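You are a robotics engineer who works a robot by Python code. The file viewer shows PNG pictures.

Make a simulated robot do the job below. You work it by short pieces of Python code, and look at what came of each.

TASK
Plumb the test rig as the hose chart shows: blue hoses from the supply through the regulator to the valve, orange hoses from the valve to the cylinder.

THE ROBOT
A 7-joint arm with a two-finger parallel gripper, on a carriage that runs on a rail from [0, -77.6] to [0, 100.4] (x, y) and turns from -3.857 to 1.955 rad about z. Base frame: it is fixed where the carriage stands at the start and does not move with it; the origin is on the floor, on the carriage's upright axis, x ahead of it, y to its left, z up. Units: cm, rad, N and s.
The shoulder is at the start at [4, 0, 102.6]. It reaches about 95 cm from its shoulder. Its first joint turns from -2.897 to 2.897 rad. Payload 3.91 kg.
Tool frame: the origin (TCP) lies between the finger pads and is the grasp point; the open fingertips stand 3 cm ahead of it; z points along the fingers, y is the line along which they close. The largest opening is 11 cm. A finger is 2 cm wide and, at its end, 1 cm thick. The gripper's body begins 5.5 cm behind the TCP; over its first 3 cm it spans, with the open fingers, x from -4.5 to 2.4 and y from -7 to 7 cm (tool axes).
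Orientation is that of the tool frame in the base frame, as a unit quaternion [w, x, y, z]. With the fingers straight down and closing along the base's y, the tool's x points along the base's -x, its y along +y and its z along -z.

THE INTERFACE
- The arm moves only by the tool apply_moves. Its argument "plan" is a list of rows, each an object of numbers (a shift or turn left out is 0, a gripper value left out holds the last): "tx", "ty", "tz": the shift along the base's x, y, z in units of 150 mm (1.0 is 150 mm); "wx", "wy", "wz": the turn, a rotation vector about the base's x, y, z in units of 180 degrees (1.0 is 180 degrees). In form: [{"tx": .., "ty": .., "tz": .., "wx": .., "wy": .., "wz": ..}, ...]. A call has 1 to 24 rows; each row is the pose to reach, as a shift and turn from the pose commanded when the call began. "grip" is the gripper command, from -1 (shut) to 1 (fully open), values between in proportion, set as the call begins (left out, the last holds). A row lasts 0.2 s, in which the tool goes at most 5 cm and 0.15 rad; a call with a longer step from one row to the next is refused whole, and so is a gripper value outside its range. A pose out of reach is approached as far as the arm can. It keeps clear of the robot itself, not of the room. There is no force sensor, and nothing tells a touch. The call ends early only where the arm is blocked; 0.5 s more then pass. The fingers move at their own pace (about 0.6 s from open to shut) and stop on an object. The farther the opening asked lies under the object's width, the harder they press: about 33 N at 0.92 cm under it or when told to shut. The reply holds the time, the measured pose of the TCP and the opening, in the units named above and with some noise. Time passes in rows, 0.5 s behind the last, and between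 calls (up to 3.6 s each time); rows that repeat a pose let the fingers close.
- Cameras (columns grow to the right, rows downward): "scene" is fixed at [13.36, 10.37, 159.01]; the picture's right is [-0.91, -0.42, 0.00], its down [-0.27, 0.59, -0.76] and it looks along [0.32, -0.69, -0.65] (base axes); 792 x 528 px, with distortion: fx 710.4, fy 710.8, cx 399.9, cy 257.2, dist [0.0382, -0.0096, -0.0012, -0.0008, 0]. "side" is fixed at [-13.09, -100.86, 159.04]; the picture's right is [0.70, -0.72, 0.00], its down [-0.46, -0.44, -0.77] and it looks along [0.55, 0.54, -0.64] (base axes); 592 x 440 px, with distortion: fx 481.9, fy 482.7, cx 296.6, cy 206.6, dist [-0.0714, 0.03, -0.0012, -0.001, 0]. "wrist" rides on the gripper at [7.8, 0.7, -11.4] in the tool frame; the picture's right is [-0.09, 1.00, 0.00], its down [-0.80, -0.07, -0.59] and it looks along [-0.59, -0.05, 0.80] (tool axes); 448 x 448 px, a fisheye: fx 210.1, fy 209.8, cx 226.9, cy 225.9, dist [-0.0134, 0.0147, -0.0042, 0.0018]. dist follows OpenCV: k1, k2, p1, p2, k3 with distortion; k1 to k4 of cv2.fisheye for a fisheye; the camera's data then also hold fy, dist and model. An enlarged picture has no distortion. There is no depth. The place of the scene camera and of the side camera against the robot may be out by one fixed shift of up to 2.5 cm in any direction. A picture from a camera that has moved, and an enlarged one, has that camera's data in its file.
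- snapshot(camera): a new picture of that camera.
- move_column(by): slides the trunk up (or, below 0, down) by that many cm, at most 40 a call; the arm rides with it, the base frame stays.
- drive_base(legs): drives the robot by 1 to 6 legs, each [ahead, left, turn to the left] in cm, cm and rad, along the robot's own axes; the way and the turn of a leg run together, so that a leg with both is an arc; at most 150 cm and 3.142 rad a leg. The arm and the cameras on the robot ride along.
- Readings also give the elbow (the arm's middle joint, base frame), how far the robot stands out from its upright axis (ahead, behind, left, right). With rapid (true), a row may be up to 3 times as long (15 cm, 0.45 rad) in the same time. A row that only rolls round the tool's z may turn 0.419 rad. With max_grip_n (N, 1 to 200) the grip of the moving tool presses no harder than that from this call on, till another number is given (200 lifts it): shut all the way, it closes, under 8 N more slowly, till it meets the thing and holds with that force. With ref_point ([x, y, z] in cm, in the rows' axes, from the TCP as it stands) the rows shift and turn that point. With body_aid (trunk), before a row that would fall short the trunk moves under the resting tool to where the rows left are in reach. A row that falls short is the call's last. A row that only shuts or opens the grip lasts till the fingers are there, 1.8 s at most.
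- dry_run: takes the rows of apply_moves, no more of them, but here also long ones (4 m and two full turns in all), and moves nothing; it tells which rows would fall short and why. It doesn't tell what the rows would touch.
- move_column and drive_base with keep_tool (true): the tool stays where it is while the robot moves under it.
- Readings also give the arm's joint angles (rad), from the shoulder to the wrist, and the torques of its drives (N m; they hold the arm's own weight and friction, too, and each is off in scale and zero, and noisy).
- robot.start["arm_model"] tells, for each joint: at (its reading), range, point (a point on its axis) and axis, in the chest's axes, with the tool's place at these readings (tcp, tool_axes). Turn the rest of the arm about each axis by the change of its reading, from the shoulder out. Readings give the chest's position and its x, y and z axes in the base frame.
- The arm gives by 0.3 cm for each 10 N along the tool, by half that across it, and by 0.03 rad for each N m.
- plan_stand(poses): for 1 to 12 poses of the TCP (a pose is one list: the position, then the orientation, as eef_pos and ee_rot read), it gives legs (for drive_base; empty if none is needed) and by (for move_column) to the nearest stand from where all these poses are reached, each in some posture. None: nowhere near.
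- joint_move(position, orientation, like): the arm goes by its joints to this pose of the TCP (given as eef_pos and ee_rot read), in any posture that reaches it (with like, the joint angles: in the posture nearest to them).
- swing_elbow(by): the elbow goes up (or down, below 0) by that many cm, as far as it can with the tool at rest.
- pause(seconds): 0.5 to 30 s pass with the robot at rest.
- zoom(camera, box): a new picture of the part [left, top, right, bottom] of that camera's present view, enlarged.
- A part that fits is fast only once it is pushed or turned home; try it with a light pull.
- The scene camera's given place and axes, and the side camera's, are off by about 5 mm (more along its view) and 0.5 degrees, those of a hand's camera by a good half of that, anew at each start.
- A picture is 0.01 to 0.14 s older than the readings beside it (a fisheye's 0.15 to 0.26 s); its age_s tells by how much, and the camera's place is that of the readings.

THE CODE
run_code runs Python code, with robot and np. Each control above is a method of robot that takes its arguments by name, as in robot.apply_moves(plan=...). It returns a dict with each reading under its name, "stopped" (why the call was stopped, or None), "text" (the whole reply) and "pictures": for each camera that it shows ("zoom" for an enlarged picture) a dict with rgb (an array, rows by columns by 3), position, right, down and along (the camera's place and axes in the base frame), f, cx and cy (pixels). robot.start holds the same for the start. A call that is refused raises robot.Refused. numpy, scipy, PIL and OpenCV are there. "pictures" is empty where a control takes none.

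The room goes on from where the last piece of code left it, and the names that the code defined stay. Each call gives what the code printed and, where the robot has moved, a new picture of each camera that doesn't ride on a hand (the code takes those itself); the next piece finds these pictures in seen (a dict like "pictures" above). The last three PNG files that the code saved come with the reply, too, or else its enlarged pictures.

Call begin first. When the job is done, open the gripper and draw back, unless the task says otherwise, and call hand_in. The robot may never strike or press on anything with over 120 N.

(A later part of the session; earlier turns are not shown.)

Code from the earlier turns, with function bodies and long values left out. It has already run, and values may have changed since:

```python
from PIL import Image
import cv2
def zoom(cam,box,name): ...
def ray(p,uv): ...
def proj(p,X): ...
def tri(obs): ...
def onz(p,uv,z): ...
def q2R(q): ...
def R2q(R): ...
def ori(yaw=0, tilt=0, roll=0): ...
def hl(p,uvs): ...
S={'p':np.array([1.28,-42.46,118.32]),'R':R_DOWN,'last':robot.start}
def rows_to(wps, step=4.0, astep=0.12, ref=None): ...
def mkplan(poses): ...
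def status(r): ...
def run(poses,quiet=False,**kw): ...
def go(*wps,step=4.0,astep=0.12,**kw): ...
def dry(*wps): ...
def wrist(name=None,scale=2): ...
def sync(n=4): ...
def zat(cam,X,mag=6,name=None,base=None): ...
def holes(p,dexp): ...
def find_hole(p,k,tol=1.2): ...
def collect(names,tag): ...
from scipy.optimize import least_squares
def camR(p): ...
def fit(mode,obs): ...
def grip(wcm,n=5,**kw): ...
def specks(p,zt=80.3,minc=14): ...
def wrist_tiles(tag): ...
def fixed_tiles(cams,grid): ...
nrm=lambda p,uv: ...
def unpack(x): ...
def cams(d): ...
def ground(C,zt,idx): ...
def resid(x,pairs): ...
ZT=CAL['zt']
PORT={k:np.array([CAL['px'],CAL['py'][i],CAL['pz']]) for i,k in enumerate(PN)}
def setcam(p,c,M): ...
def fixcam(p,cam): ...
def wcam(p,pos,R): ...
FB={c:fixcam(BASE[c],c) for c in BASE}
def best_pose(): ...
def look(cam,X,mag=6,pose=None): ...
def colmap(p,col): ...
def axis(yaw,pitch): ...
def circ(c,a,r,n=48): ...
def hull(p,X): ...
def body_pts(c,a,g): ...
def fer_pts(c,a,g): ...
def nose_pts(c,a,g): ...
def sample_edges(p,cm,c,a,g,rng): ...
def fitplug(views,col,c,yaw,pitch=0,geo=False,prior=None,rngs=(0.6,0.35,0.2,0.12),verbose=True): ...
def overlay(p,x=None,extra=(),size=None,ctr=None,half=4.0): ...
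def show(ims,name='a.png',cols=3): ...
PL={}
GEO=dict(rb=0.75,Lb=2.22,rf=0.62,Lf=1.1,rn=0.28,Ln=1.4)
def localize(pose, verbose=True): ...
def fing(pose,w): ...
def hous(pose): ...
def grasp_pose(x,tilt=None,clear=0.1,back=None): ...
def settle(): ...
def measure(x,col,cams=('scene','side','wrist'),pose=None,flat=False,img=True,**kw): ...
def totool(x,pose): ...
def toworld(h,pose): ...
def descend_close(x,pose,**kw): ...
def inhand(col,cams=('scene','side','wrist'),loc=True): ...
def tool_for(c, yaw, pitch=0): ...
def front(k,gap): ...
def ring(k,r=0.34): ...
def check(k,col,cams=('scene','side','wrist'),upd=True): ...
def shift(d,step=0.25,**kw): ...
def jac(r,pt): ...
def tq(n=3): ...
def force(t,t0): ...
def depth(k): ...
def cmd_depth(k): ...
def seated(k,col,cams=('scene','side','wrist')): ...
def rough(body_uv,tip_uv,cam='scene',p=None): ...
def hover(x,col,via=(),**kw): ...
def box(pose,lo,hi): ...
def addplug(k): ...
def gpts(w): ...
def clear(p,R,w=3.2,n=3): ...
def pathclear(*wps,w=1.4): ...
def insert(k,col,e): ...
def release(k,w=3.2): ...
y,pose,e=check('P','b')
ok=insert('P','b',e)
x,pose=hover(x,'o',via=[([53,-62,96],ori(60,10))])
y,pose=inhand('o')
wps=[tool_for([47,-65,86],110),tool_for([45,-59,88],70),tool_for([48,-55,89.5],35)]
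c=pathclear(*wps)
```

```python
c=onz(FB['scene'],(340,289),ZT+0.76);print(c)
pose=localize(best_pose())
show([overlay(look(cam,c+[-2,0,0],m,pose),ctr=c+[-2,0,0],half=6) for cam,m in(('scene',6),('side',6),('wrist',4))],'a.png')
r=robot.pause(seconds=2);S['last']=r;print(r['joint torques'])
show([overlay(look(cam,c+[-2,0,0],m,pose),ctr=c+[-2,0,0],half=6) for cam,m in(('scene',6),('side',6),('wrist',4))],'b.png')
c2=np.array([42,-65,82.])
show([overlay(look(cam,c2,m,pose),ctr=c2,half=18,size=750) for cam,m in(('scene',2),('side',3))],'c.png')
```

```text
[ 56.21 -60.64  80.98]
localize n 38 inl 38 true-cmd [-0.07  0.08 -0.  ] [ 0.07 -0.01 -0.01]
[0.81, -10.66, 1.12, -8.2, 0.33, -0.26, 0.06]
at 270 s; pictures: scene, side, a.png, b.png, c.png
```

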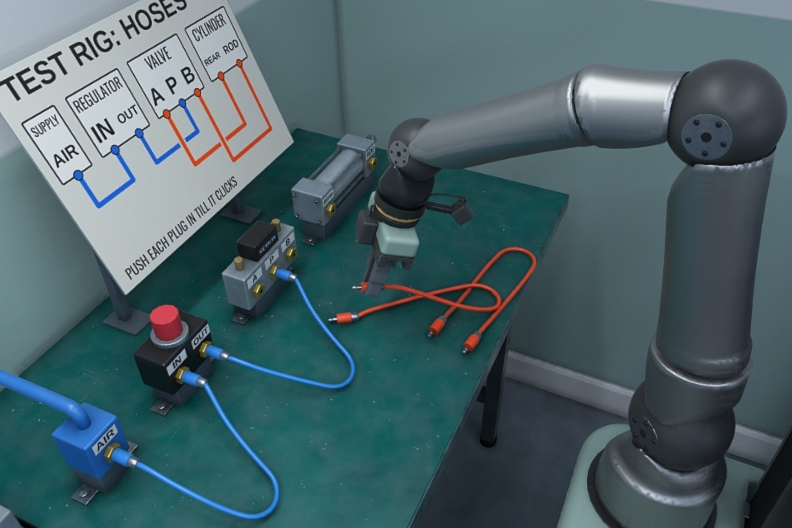

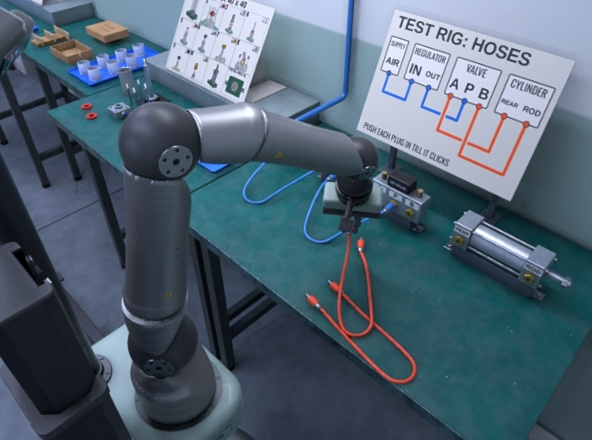

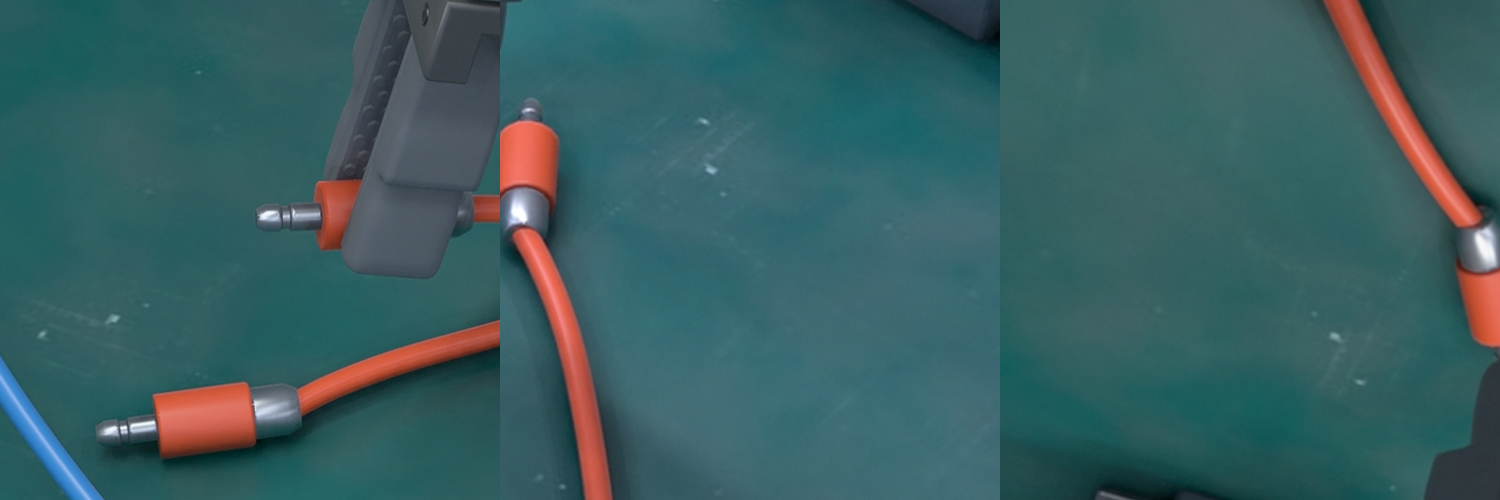

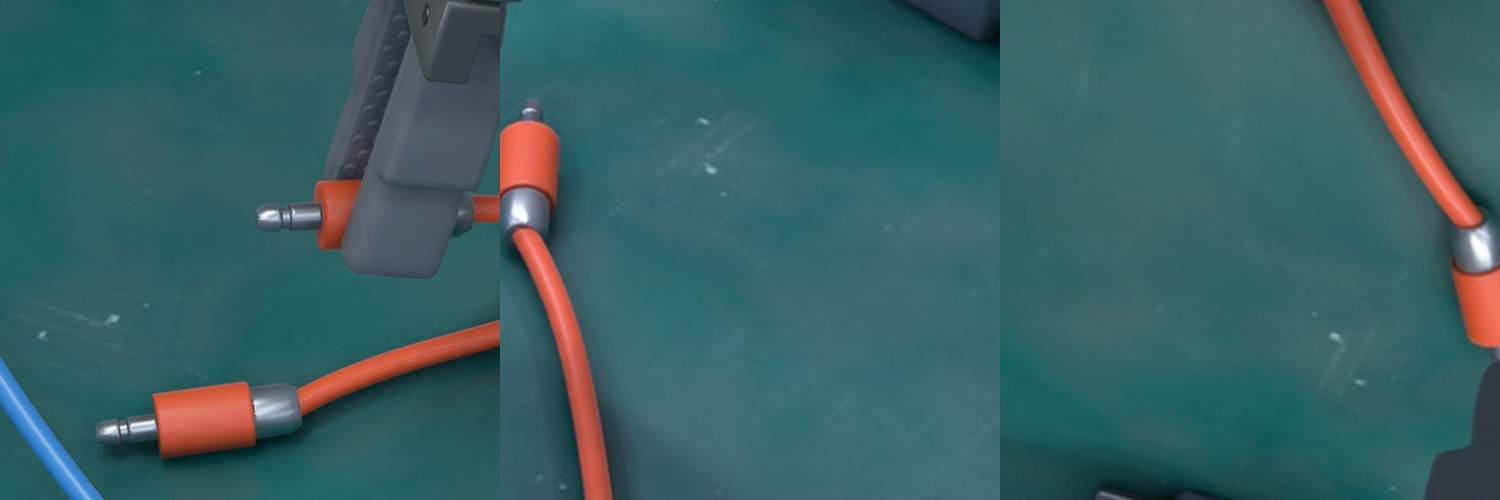

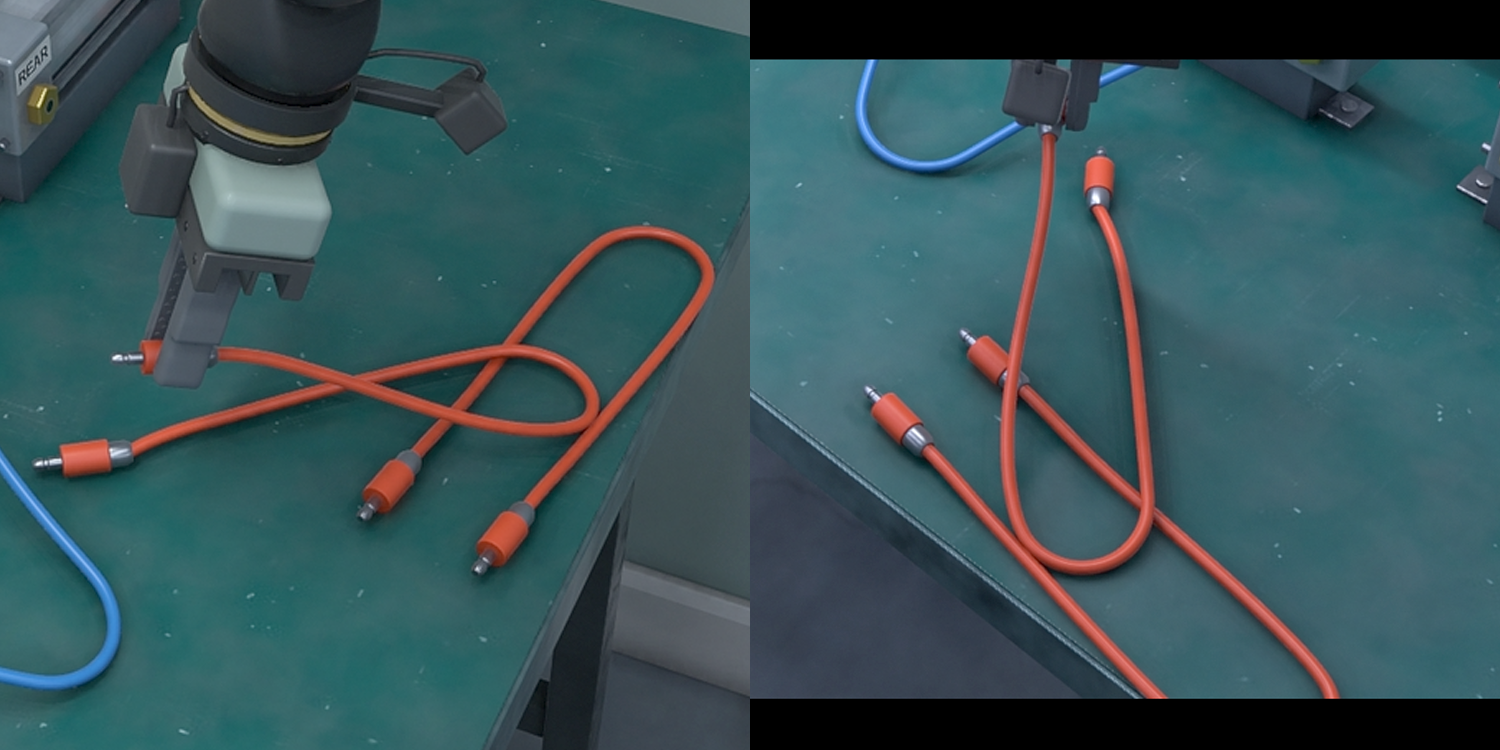

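```python
_colmap0=colmap
def colmap(p,col):
    if col=='b': return _colmap0(p,col)
    im=p['rgb'].astype(float);return np.clip((im[...,0]-np.maximum(im[...,1],im[...,2]))/(im.max(2)+8),0,1)
def fitplug(views,col,c,yaw,pitch=0,prior=None,rngs=(0.6,0.35,0.2,0.12),verbose=True):
    cms=[cv2.GaussianBlur(colmap(p,col),(0,0),0.6) for p in views]
    x=np.r_[c,yaw,pitch];x0=x.copy();g=dict(GEO,rb=0.75 if col=='b' else 0.745)
    for rng in rngs:
        E=[sample_edges(p,cm,x[:3],axis(x[3],x[4]),g,rng) for p,cm in zip(views,cms)]
        def res(x):
            B=body_pts(x[:3],axis(x[3],x[4]),g);out=[]
            for p,e in zip(views,E):
                if len(e)==0: continue
                uv=proj(p,B);r=((e[:,2:4]@uv.T).max(1)-(e[:,:2]*e[:,2:4]).sum(1))/e[:,4]/0.025
                out.append(np.sign(r)*np.sqrt(np.log1p(r*r)))
            out.append((x-x0)/[2,2,2,0.5,0.3])
            if prior: out.append(prior(x))
            return np.concatenate(out)
        s=least_squares(res,x,x_scale=[1,1,1,.5,.5]);x=s.x
    if verbose: print('plug c',x[:3].round(3).tolist(),'yaw,pitch',np.degrees(x[3:5]),'n',[len(e) for e in E],'med',round(np.median(np.abs(s.fun))*0.025,3))
    return np.r_[x,g['rb'],g['Lb']]
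def inhand(col,cams=('scene','side','wrist')):
    settle();pose=localize(best_pose());h0=S['h']
    def pr(y):
        hc,ha=totool(y,pose);return np.r_[(hc-[h0[0][0],-0.04,h0[0][2]])/[0.1,0.02,0.06],(ha-[h0[1][0],0,h0[1][2]])/[1,0.005,0.02]]
    y=measure(toworld(h0,pose),col,cams,pose,rngs=(0.2,0.12,0.08),prior=pr)
    S['h']=totool(y,pose);print('in hand',S['h'][0].round(3).tolist(),S['h'][1].round(3).tolist());return y,pose
S['h']=(np.array([-0.35,-0.04,2.59]),np.array([-0.982,0,0.187]))
y,pose=inhand('o')
```

```text
localize n 40 inl 40 true-cmd [-0.06  0.07 -0.  ] [0.07 0.   0.  ]
plug c [47.832, -54.956, 89.456] yaw,pitch [35.95  5.59] n [26, 10, 60] med 0.011
in hand [-0.346, -0.02, 2.491] [-0.981, -0.0, 0.192]
at 270 s; pictures: scene, side, a.png
```

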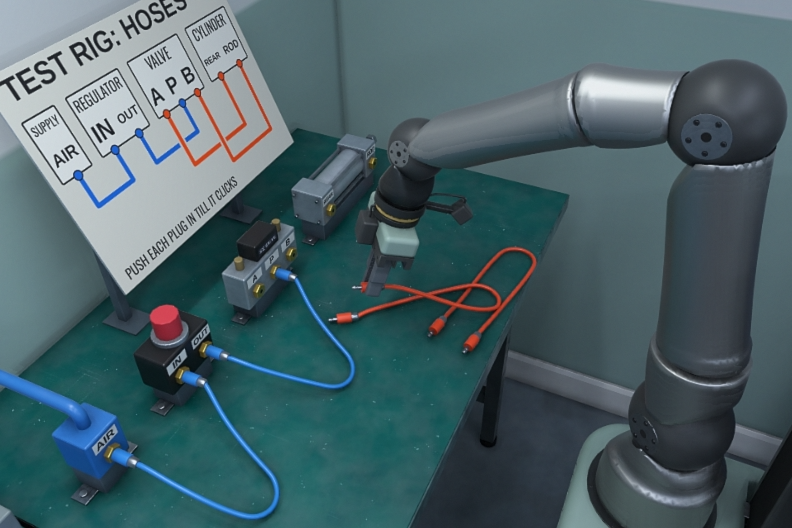

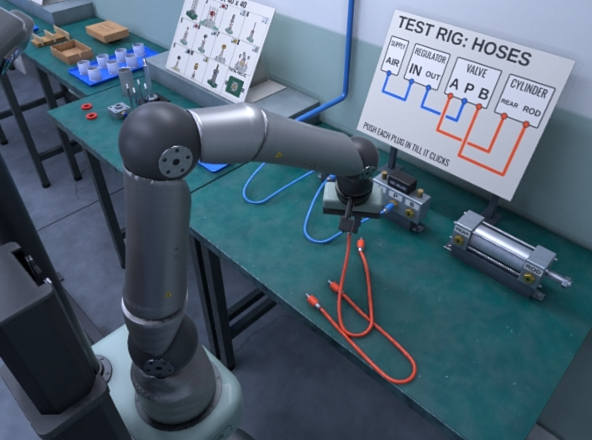

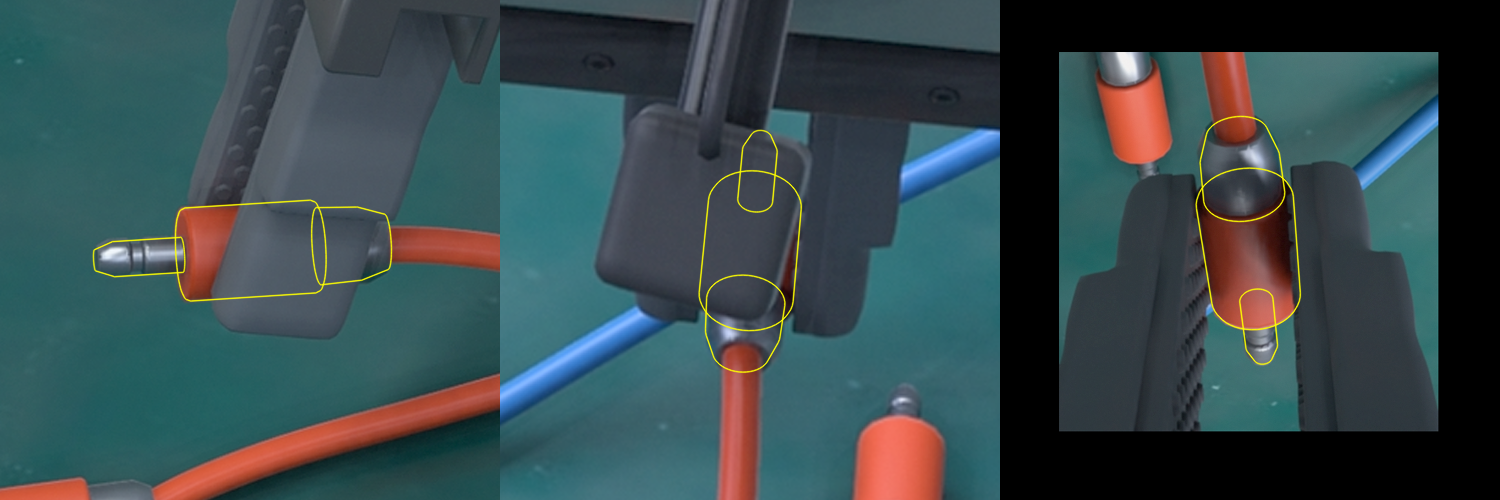

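```python
wps=[tool_for([49,-60,88.5],30),tool_for([53,-66,87.5],15),tool_for([56,-68,87],5)]
c=pathclear(*wps);print(c)
go(*wps,step=1.0,astep=0.06);robot.pause(seconds=2);wrist('w5');
```

```text
('hexREAR', 7.04)
t 273.8 pos [ 55.13 -68.07  89.34] err [-0.05 -0.02 -0.04] rot err [ 0.2 -0.1 -0.3] w 1.36 q [ 0.68  0.38  0.39  1.69 -0.08  0.92 -0.36] stopped None
at 276 s; pictures: scene, side, w5.png
```

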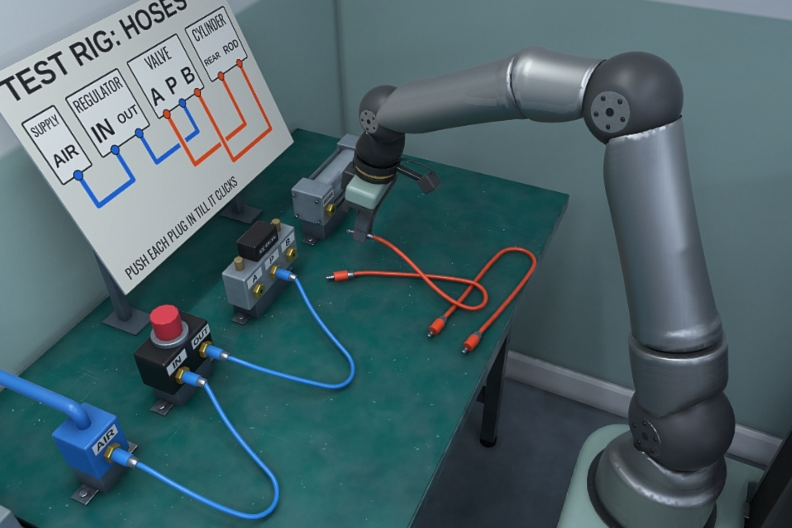

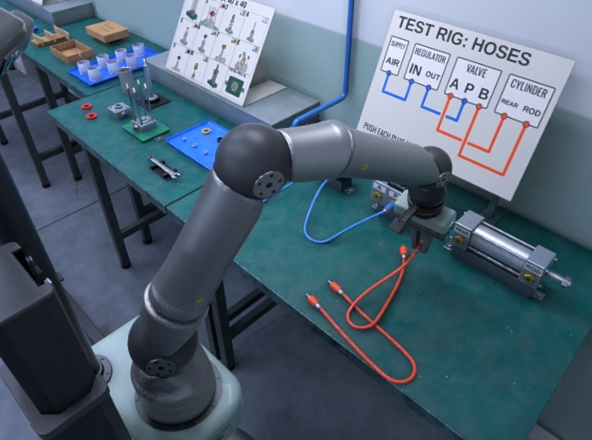

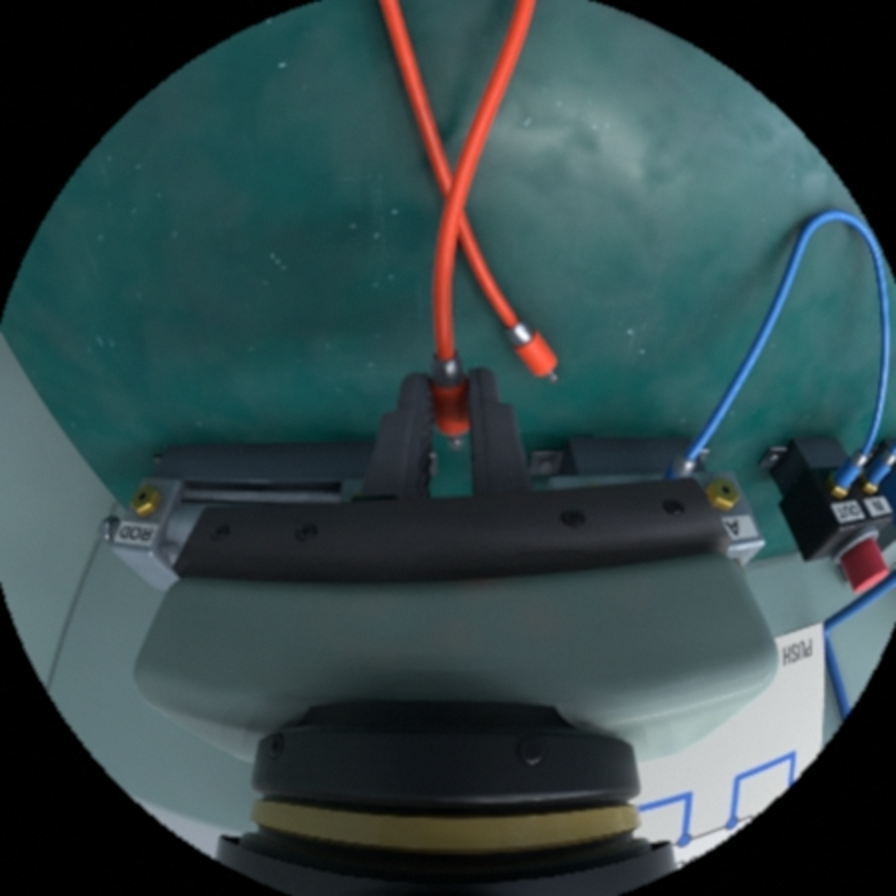

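```python
wps=[tool_for([54.5,-62,89],10),tool_for([54.5,-55,90],15),tool_for([56,-50.5,89.5],10)]
c=pathclear(*wps);print(c)
go(*wps,step=1.0,astep=0.06);robot.pause(seconds=2);wrist('w5');
```

```text
('plugP', 4.36)
t 280.3 pos [ 55.17 -50.61  91.66] err [-0.02  0.01 -0.22] rot err [ 0.1 -0.2  0.3] w 1.36 q [ 0.42  0.28  0.47  1.77 -0.12  0.92 -0.09] stopped None
at 282 s; pictures: scene, side, w5.png
```

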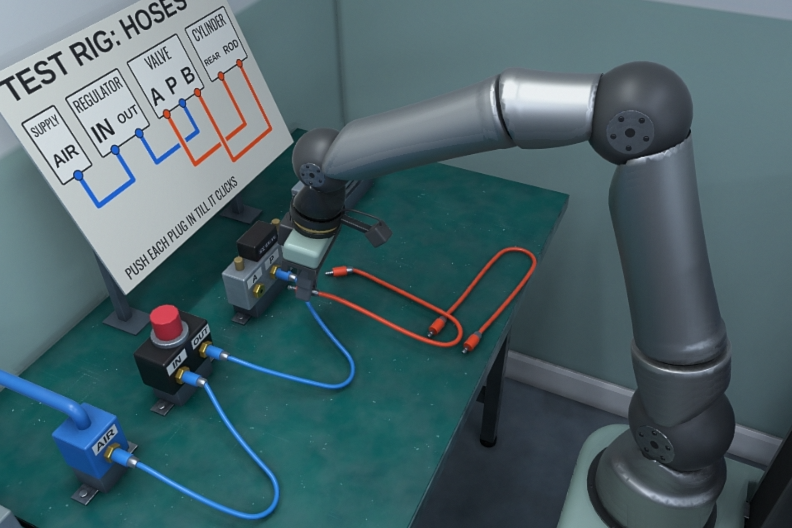

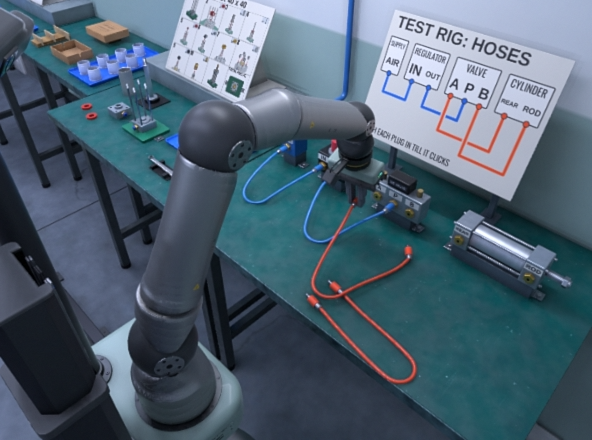

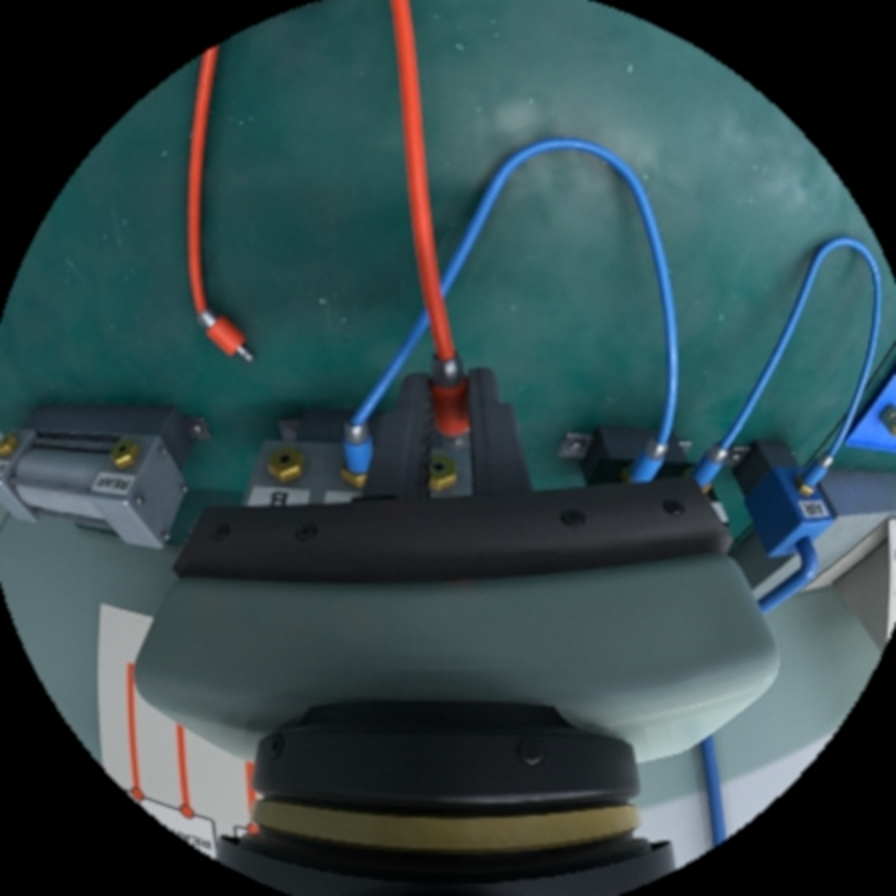

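```python
def check(k,col,cams=('scene','side','wrist'),upd=True):
    settle();pose=localize(best_pose());x=toworld(S['h'],pose);h0=S['h']
    V=[look(c,x[:3]+[0.8,0,0],6,pose) for c in cams]
    def pr(y):
        hc,ha=totool(y,pose);return np.r_[(hc-[h0[0][0],-0.04,h0[0][2]])/[0.08,0.02,0.05],(ha-[h0[1][0],0,h0[1][2]])/[1,0.005,0.015]]
    y=fitplug(V,col,x[:3],x[3],x[4],prior=pr,rngs=(0.2,0.12,0.08))
    show([overlay(p,y,extra=[ring(k)],ctr=y[:3]+[0.8,0,0],half=3.5) for p in V])
    h=totool(y,pose);S['V']=V
    if upd: S['h']=h
    tip=y[:3]+axis(y[3],y[4])*(GEO['Lb']/2+GEO['Ln'])
    print('in hand',h[0].round(3).tolist(),h[1].round(3).tolist(),'| tip-port',(tip-PORT[k]).round(3).tolist(),'| torques',S['last']['joint torques'])
    return y,pose,tip-PORT[k]
S['h']=(np.array([-0.34,-0.04,2.54]),np.array([-0.9835,0,0.181]))
wps=[tool_for(front('A',1.6)+[0,0,1.5],0),tool_for(front('A',1.1),0),tool_for(front('A',0.7),0)]
c=pathclear(*wps);print(c,clear(*tool_for(front('A',-1.5),0)))
go(*wps,step=0.6,astep=0.05);robot.pause(seconds=1)
y,pose,e=check('A','o')
```

```text
('plugP', 1.86) [('hexA', 0.5), ('hexP', 0.9), ('plugP', 0.99)]
t 284.7 pos [ 59.6  -50.35  88.63] err [-0.06  0.15 -0.02] rot err [ 0.1 -0.1  0.1] w 1.36 q [ 0.31  0.42  0.39  1.66 -0.21  0.92  0.15] stopped None
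localize n 21 inl 19 true-cmd [-0.05  0.09 -0.01] [-0.01 -0.13  0.19]
plug c [60.447, -50.431, 86.209] yaw,pitch [ 0.2  -0.07] n [5, 13, 56] med 0.01
in hand [-0.373, -0.027, 2.539] [-0.983, 0.0, 0.184] | tip-port [-0.712, 0.114, -0.004] | torques [0.66, -17.84, 2.39, -8.14, 0.13, -0.31, 0.05]
at 286 s; pictures: scene, side, a.png
```

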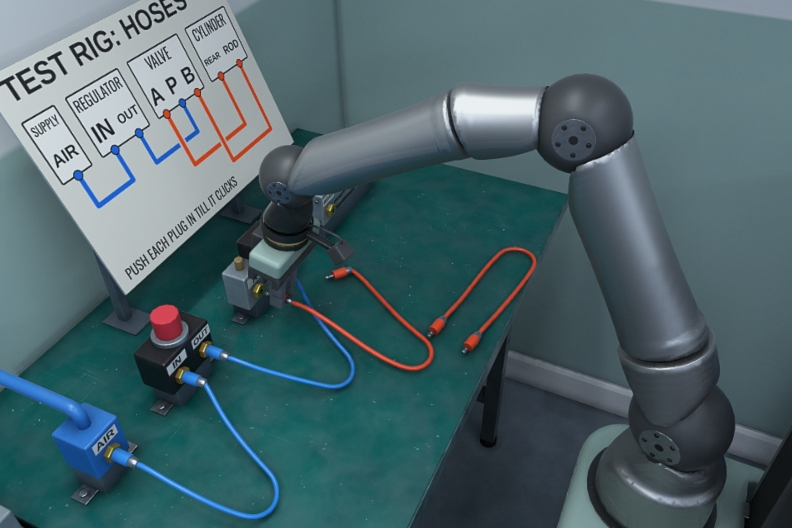

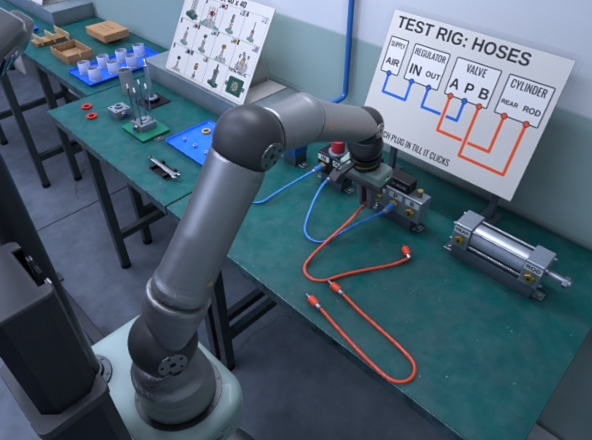

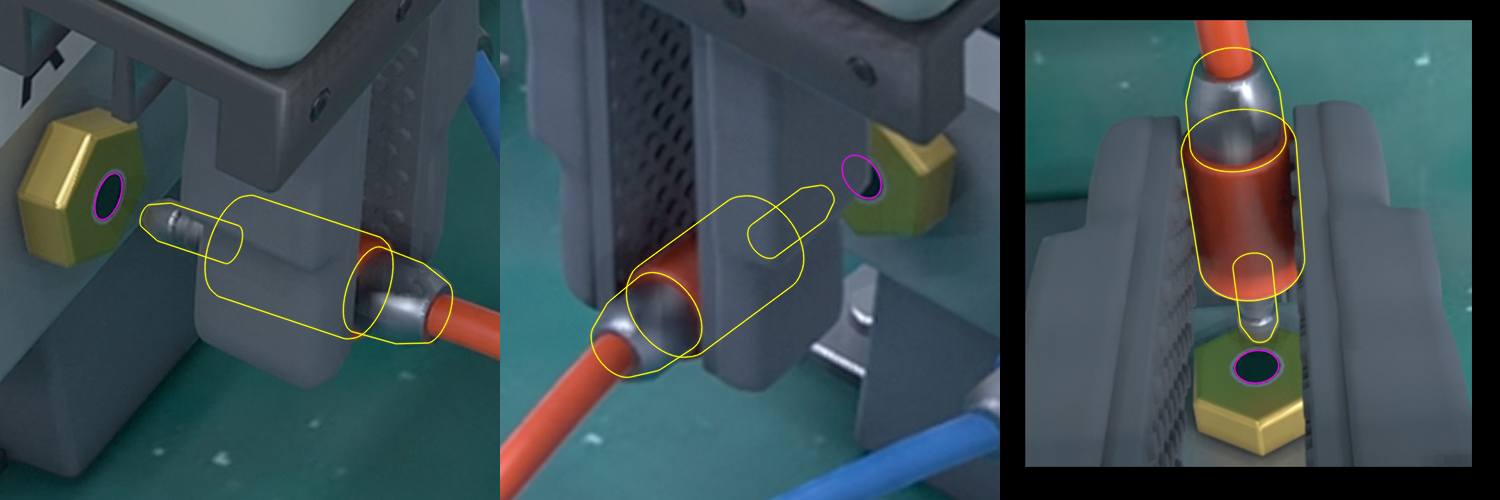

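```python
S['h']=(S['h'][0]+[0.02,0,0],np.array([-0.985,0,0.173]))
ok=insert('A','o',e+[0,0,0.03]);print(ok)
if ok:
    release('A',2.8);show(seated('A','o'));wrist('w5')
```

```text
at mouth [-0.29  0.07 -0.03]
0.3 [ 0.24 -0.1   0.02] [ 0.31 -0.55  0.33]
0.7 [ 0.5   0.01 -0.02] [ 4.35 -1.04  0.73]
1.1 [ 0.88  0.01 -0.02] [ 6.61 -1.39 -0.34]
1.4 [ 1.03  0.01 -0.02] [11.18 -1.48 -0.5 ]
1.65 [ 1.27  0.01 -0.02] [10.53 -1.65 -0.25]
1.9 [ 1.46  0.01 -0.02] [10.55 -0.23 -0.29]
2.1 [ 1.47  0.01 -0.02] [15.93 -0.35 -0.46]
2.25 [ 1.48  0.01 -0.03] [20.18 -1.05 -0.89]
pull 1.5 [ 1.47  0.02 -0.01] [ 0.31 -0.52  0.94]
pull 1.15 [ 1.47  0.01 -0.01] [-9.07 -0.74  1.67]
True
home [ 1.48  0.02 -0.02]
t 310.8 pos [ 59.09 -50.55  94.51] err [ 0.08  0.12 -0.08] rot err [ 0.1 -0.   0.2] w 2.85 q [ 0.32  0.35  0.4   1.58 -0.16  1.05  0.11] stopped None
localize n 38 inl 34 true-cmd [-0.03  0.12  0.  ] [0.08 0.09 0.27]
plug c [62.809, -50.529, 86.223] yaw,pitch [0.48 0.81] n [71, 68, 68] med 0.008
A depth 1.65
at 311 s; pictures: scene, side, a.png, w5.png
```

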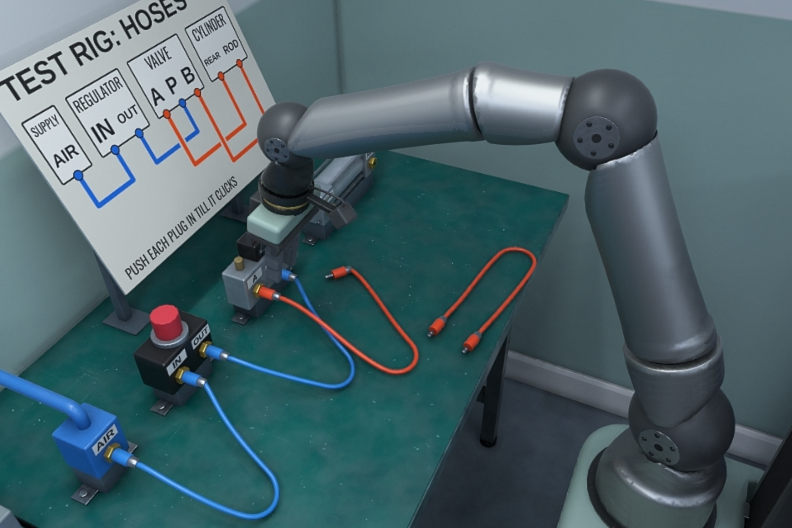

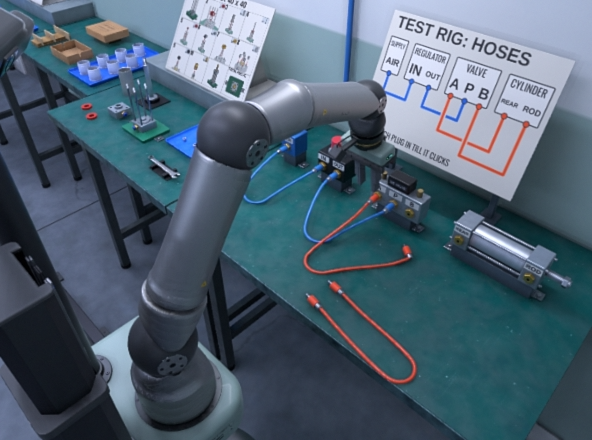

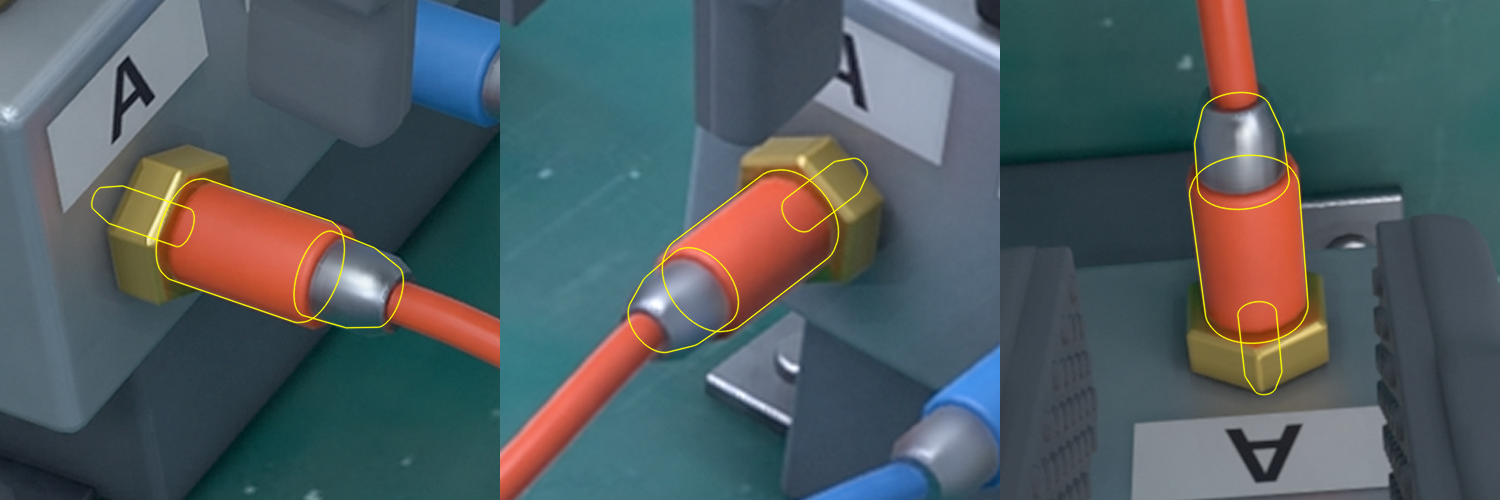

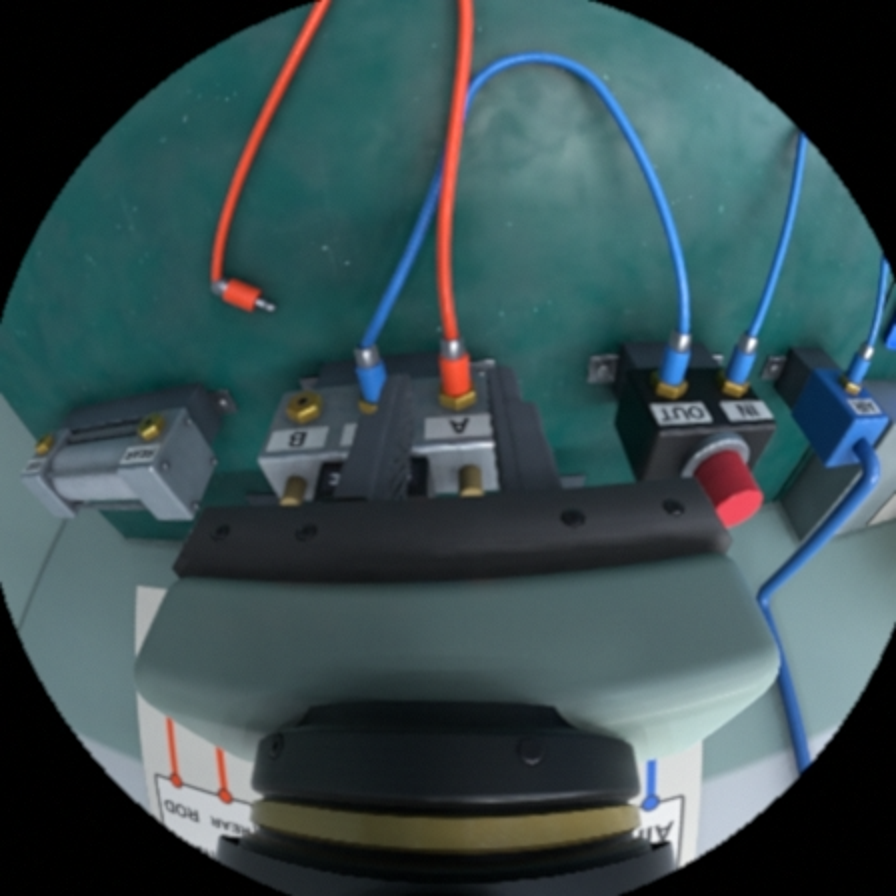

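```python
x=rough((340,272),(326,277));print(x,np.degrees(x[3]))
x=measure(x,'o',cams=('scene','side'),flat=True)
c=clear(*grasp_pose(x),w=2.8);print(c);assert c[0][1]>0.6
x,pose=hover(x,'o',via=[([56,-58,96],ori(30,10))])
print(clear(*grasp_pose(x),w=2.8))
```

```text
[ 58.18 -64.25  80.98   0.94   0.     0.75   2.22] 53.698683293271706
plug c [58.238, -63.991, 81.003] yaw,pitch [53.79  0.11] n [81, 64] med 0.006
[('valve', 2.85), ('cyl', 2.98), ('hexREAR', 3.3)]
t 314.6 pos [ 57.92 -64.47  86.84] err [ 0.11  0.11 -0.1 ] rot err [ 0.2 -0.1  0.1] w 2.85 q [ 0.72  0.54  0.55  1.58 -0.12  1.03 -1.12] stopped None
localize n 19 inl 17 true-cmd [ 0.02  0.03 -0.07] [0.23 0.09 0.08]
plug c [58.246, -63.994, 81.005] yaw,pitch [53.54 -0.13] n [81, 64, 69] med 0.007
[('valve', 2.84), ('cyl', 2.98), ('hexREAR', 3.31)]
at 315 s; pictures: scene, side, a.png
```

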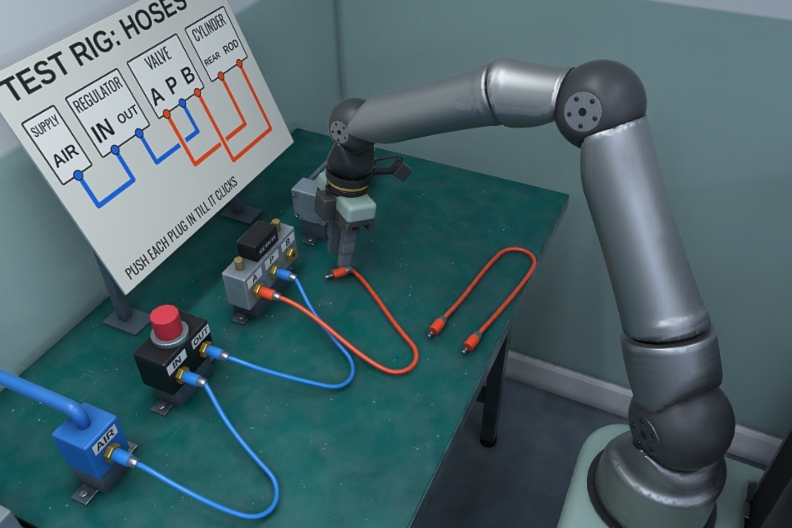

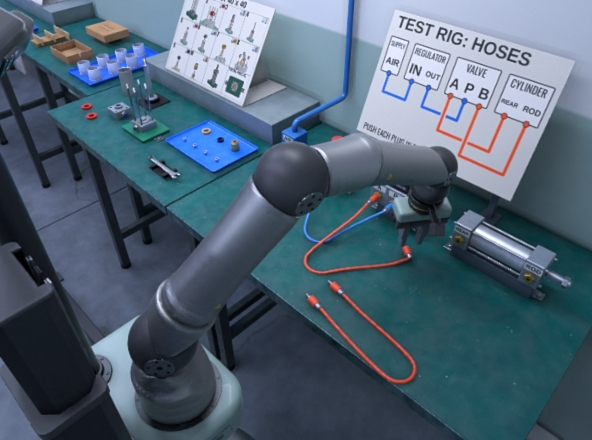

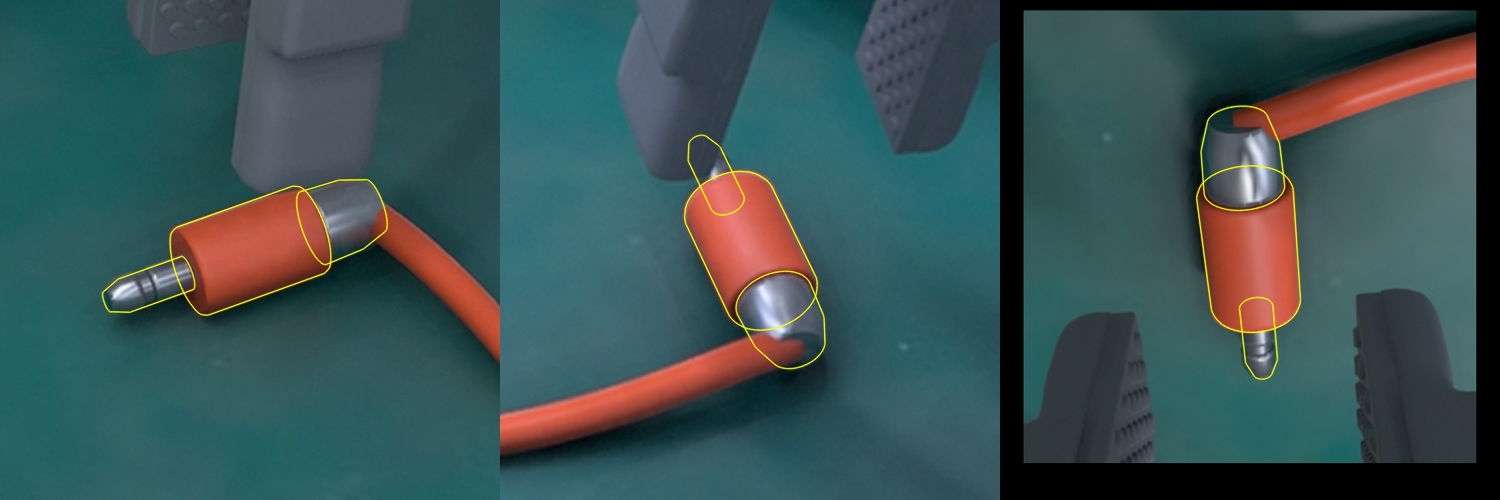

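```python
descend_close(x,pose)
go((S['p']+[0,0,2.5],S['R']),step=1)
y,pose=inhand('o');Image.open('a.png').save('b.png')
assert 1.2<S['last']['width']<1.5
wps=[tool_for([57.5,-68,86],25),tool_for(front('REAR',2.0)+[0,0,0.1],0),tool_for(front('REAR',0.7),0)]
c=pathclear(*wps);print(c,clear(*tool_for(front('REAR',-1.5),0)));assert c[1]>1
go(*wps[:2],step=1.0,astep=0.07);go(wps[2],step=0.5);robot.pause(seconds=1)
y,pose,e=check('REAR','o')
```

```text
localize n 15 inl 15 true-cmd [-0.07  0.1  -0.11] [ 0.17 -0.01  0.33]
localize n 15 inl 15 true-cmd [-0.09  0.03 -0.05] [ 0.17 -0.01  0.32]
miss [-0.02 -0.06  0.07]
t 319.4 pos [ 57.78 -64.68  83.36] err [-0.1 -0.  -0.2] rot err [ 0.2 -0.  -0.1] w 1.36 q [ 0.71  0.57  0.53  1.62 -0.13  0.95 -1.11] stopped None
expected in hand (array([-0.34,  0.01,  2.61]), array([-0.98, -0.01,  0.18]))
t 320.4 pos [ 57.88 -64.61  85.96] err [-0.    0.07 -0.1 ] rot err [ 0.2 -0.  -0.1] w 1.36 q [ 0.72  0.54  0.54  1.59 -0.12  1.01 -1.11] stopped None
localize n 18 inl 17 true-cmd [-0.08  0.02 -0.08] [ 0.28  0.07 -0.16]
plug c [58.285, -64.025, 83.497] yaw,pitch [52.99 -0.17] n [29, 18, 58] med 0.009
in hand [-0.346, -0.019, 2.578] [-0.984, -0.007, 0.18]
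('hexREAR', 2.48) [('hexREAR', 0.51), ('cyl', 1.05), ('valve', 6.16)]
t 324.1 pos [ 58.28 -72.49  88.62] err [-0.08  0.12 -0.16] rot err [ 0.2 -0.2  0.2] w 1.36 q [ 0.65  0.5   0.31  1.52 -0.09  0.97 -0.34] stopped None
t 325.0 pos [ 59.46 -72.57  88.62] err [-0.2   0.04 -0.06] rot err [ 0.1 -0.1 -0. ] w 1.36 q [ 0.62  0.53  0.3   1.47 -0.1   0.99 -0.32] stopped None
localize n 30 inl 27 true-cmd [-0.11  0.08 -0.01] [ 0.06 -0.06 -0.17]
plug c [60.374, -72.565, 86.16] yaw,pitch [-0.19  0.3 ] n [3, 30, 69] med 0.024
in hand [-0.364, -0.043, 2.623] [-0.984, -0.007, 0.176] | tip-port [-0.785, 0.045, -0.037] | torques [0.83, -20.16, 2.19, -8.46, 0.13, -0.33, 0.08]
at 327 s; pictures: scene, side, b.png, a.png
```

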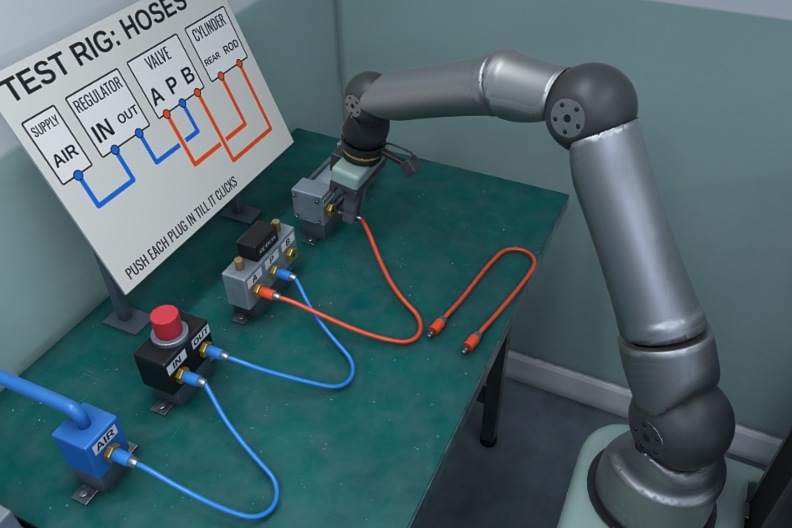

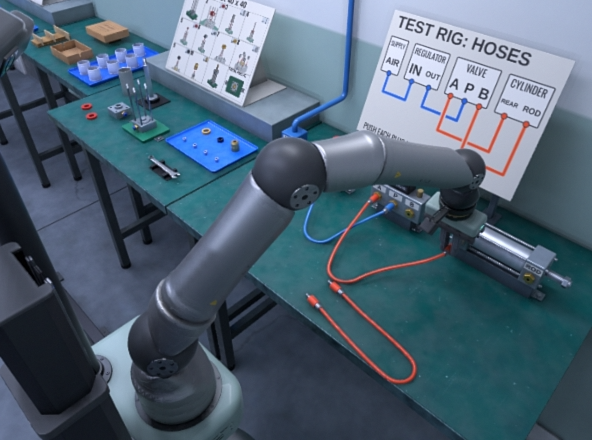

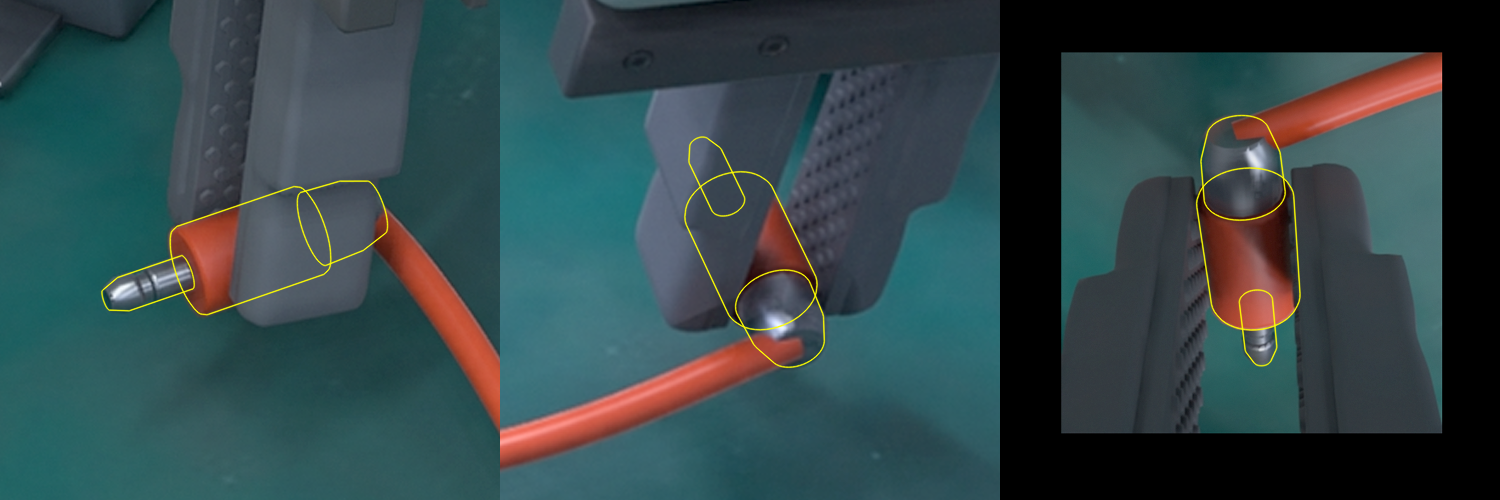

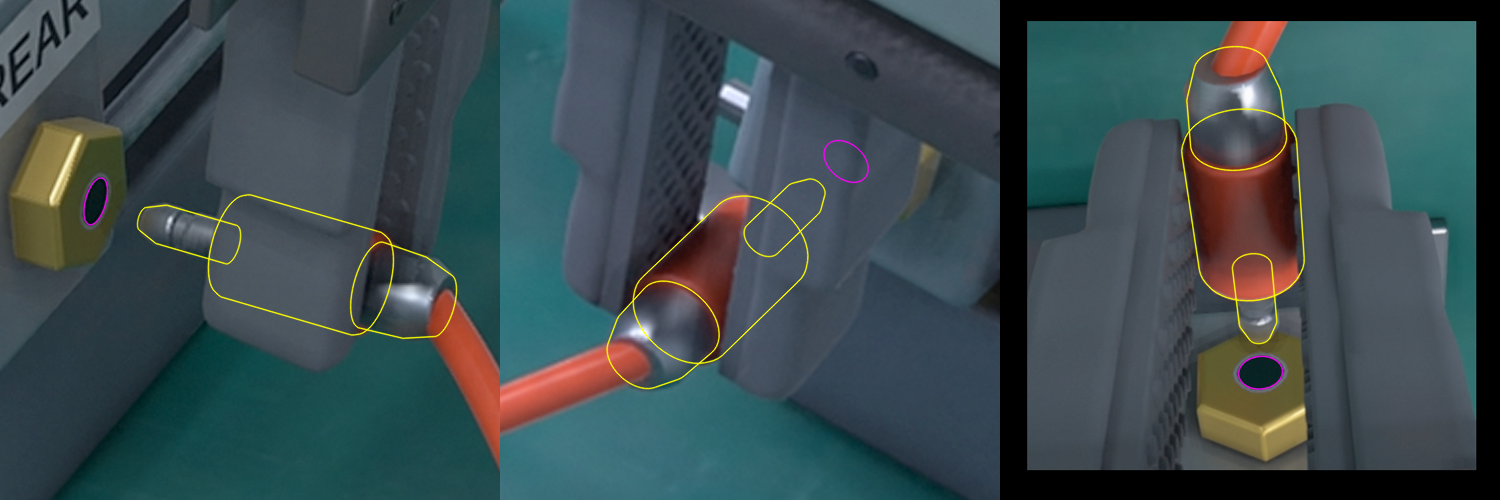

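```python
def seated(k,col,cams=('scene','side','wrist')):
    pose=localize(best_pose(),False);x=np.r_[front(k,-1.47),0,0,GEO['rb'],GEO['Lb']]
    return [overlay(look(c,x[:3],6,pose),x,half=3.5) for c in cams]
ok=insert('REAR','o',e);print(ok)
if ok:
    release('REAR',3.0);show(seated('REAR','o'));wrist('w5')
```

```text
at mouth [-0.19  0.09 -0.05]
0.3 [ 0.27 -0.02  0.04] [ 0.09 -0.01  0.09]
0.7 [ 0.53 -0.02 -0.  ] [ 4.48 -1.3  -0.67]
1.1 [ 0.89 -0.02 -0.01] [ 6.38 -2.47 -0.25]
1.4 [ 1.02 -0.02 -0.01] [11.35 -2.39 -0.38]
1.65 [ 1.28 -0.01 -0.01] [10.62 -2.86 -0.53]
1.9 [ 1.5  -0.01 -0.01] [12.64 -3.13 -1.06]
2.1 [ 1.49 -0.02 -0.01] [17.32 -3.6  -1.27]
pull 1.5 [ 1.49 -0.02 -0.  ] [ 0.8  -2.66  2.06]
pull 1.15 [ 1.49 -0.01  0.  ] [-8.27 -0.27  2.21]
True
home [ 1.49 -0.02 -0.01]
t 349.3 pos [ 58.96 -72.56  94.61] err [-0.02  0.16 -0.09] rot err [ 0.2 -0.1 -0.1] w 2.97 q [ 0.63  0.47  0.3   1.39 -0.07  1.13 -0.34] stopped None
at 350 s; pictures: scene, side, a.png, w5.png
```

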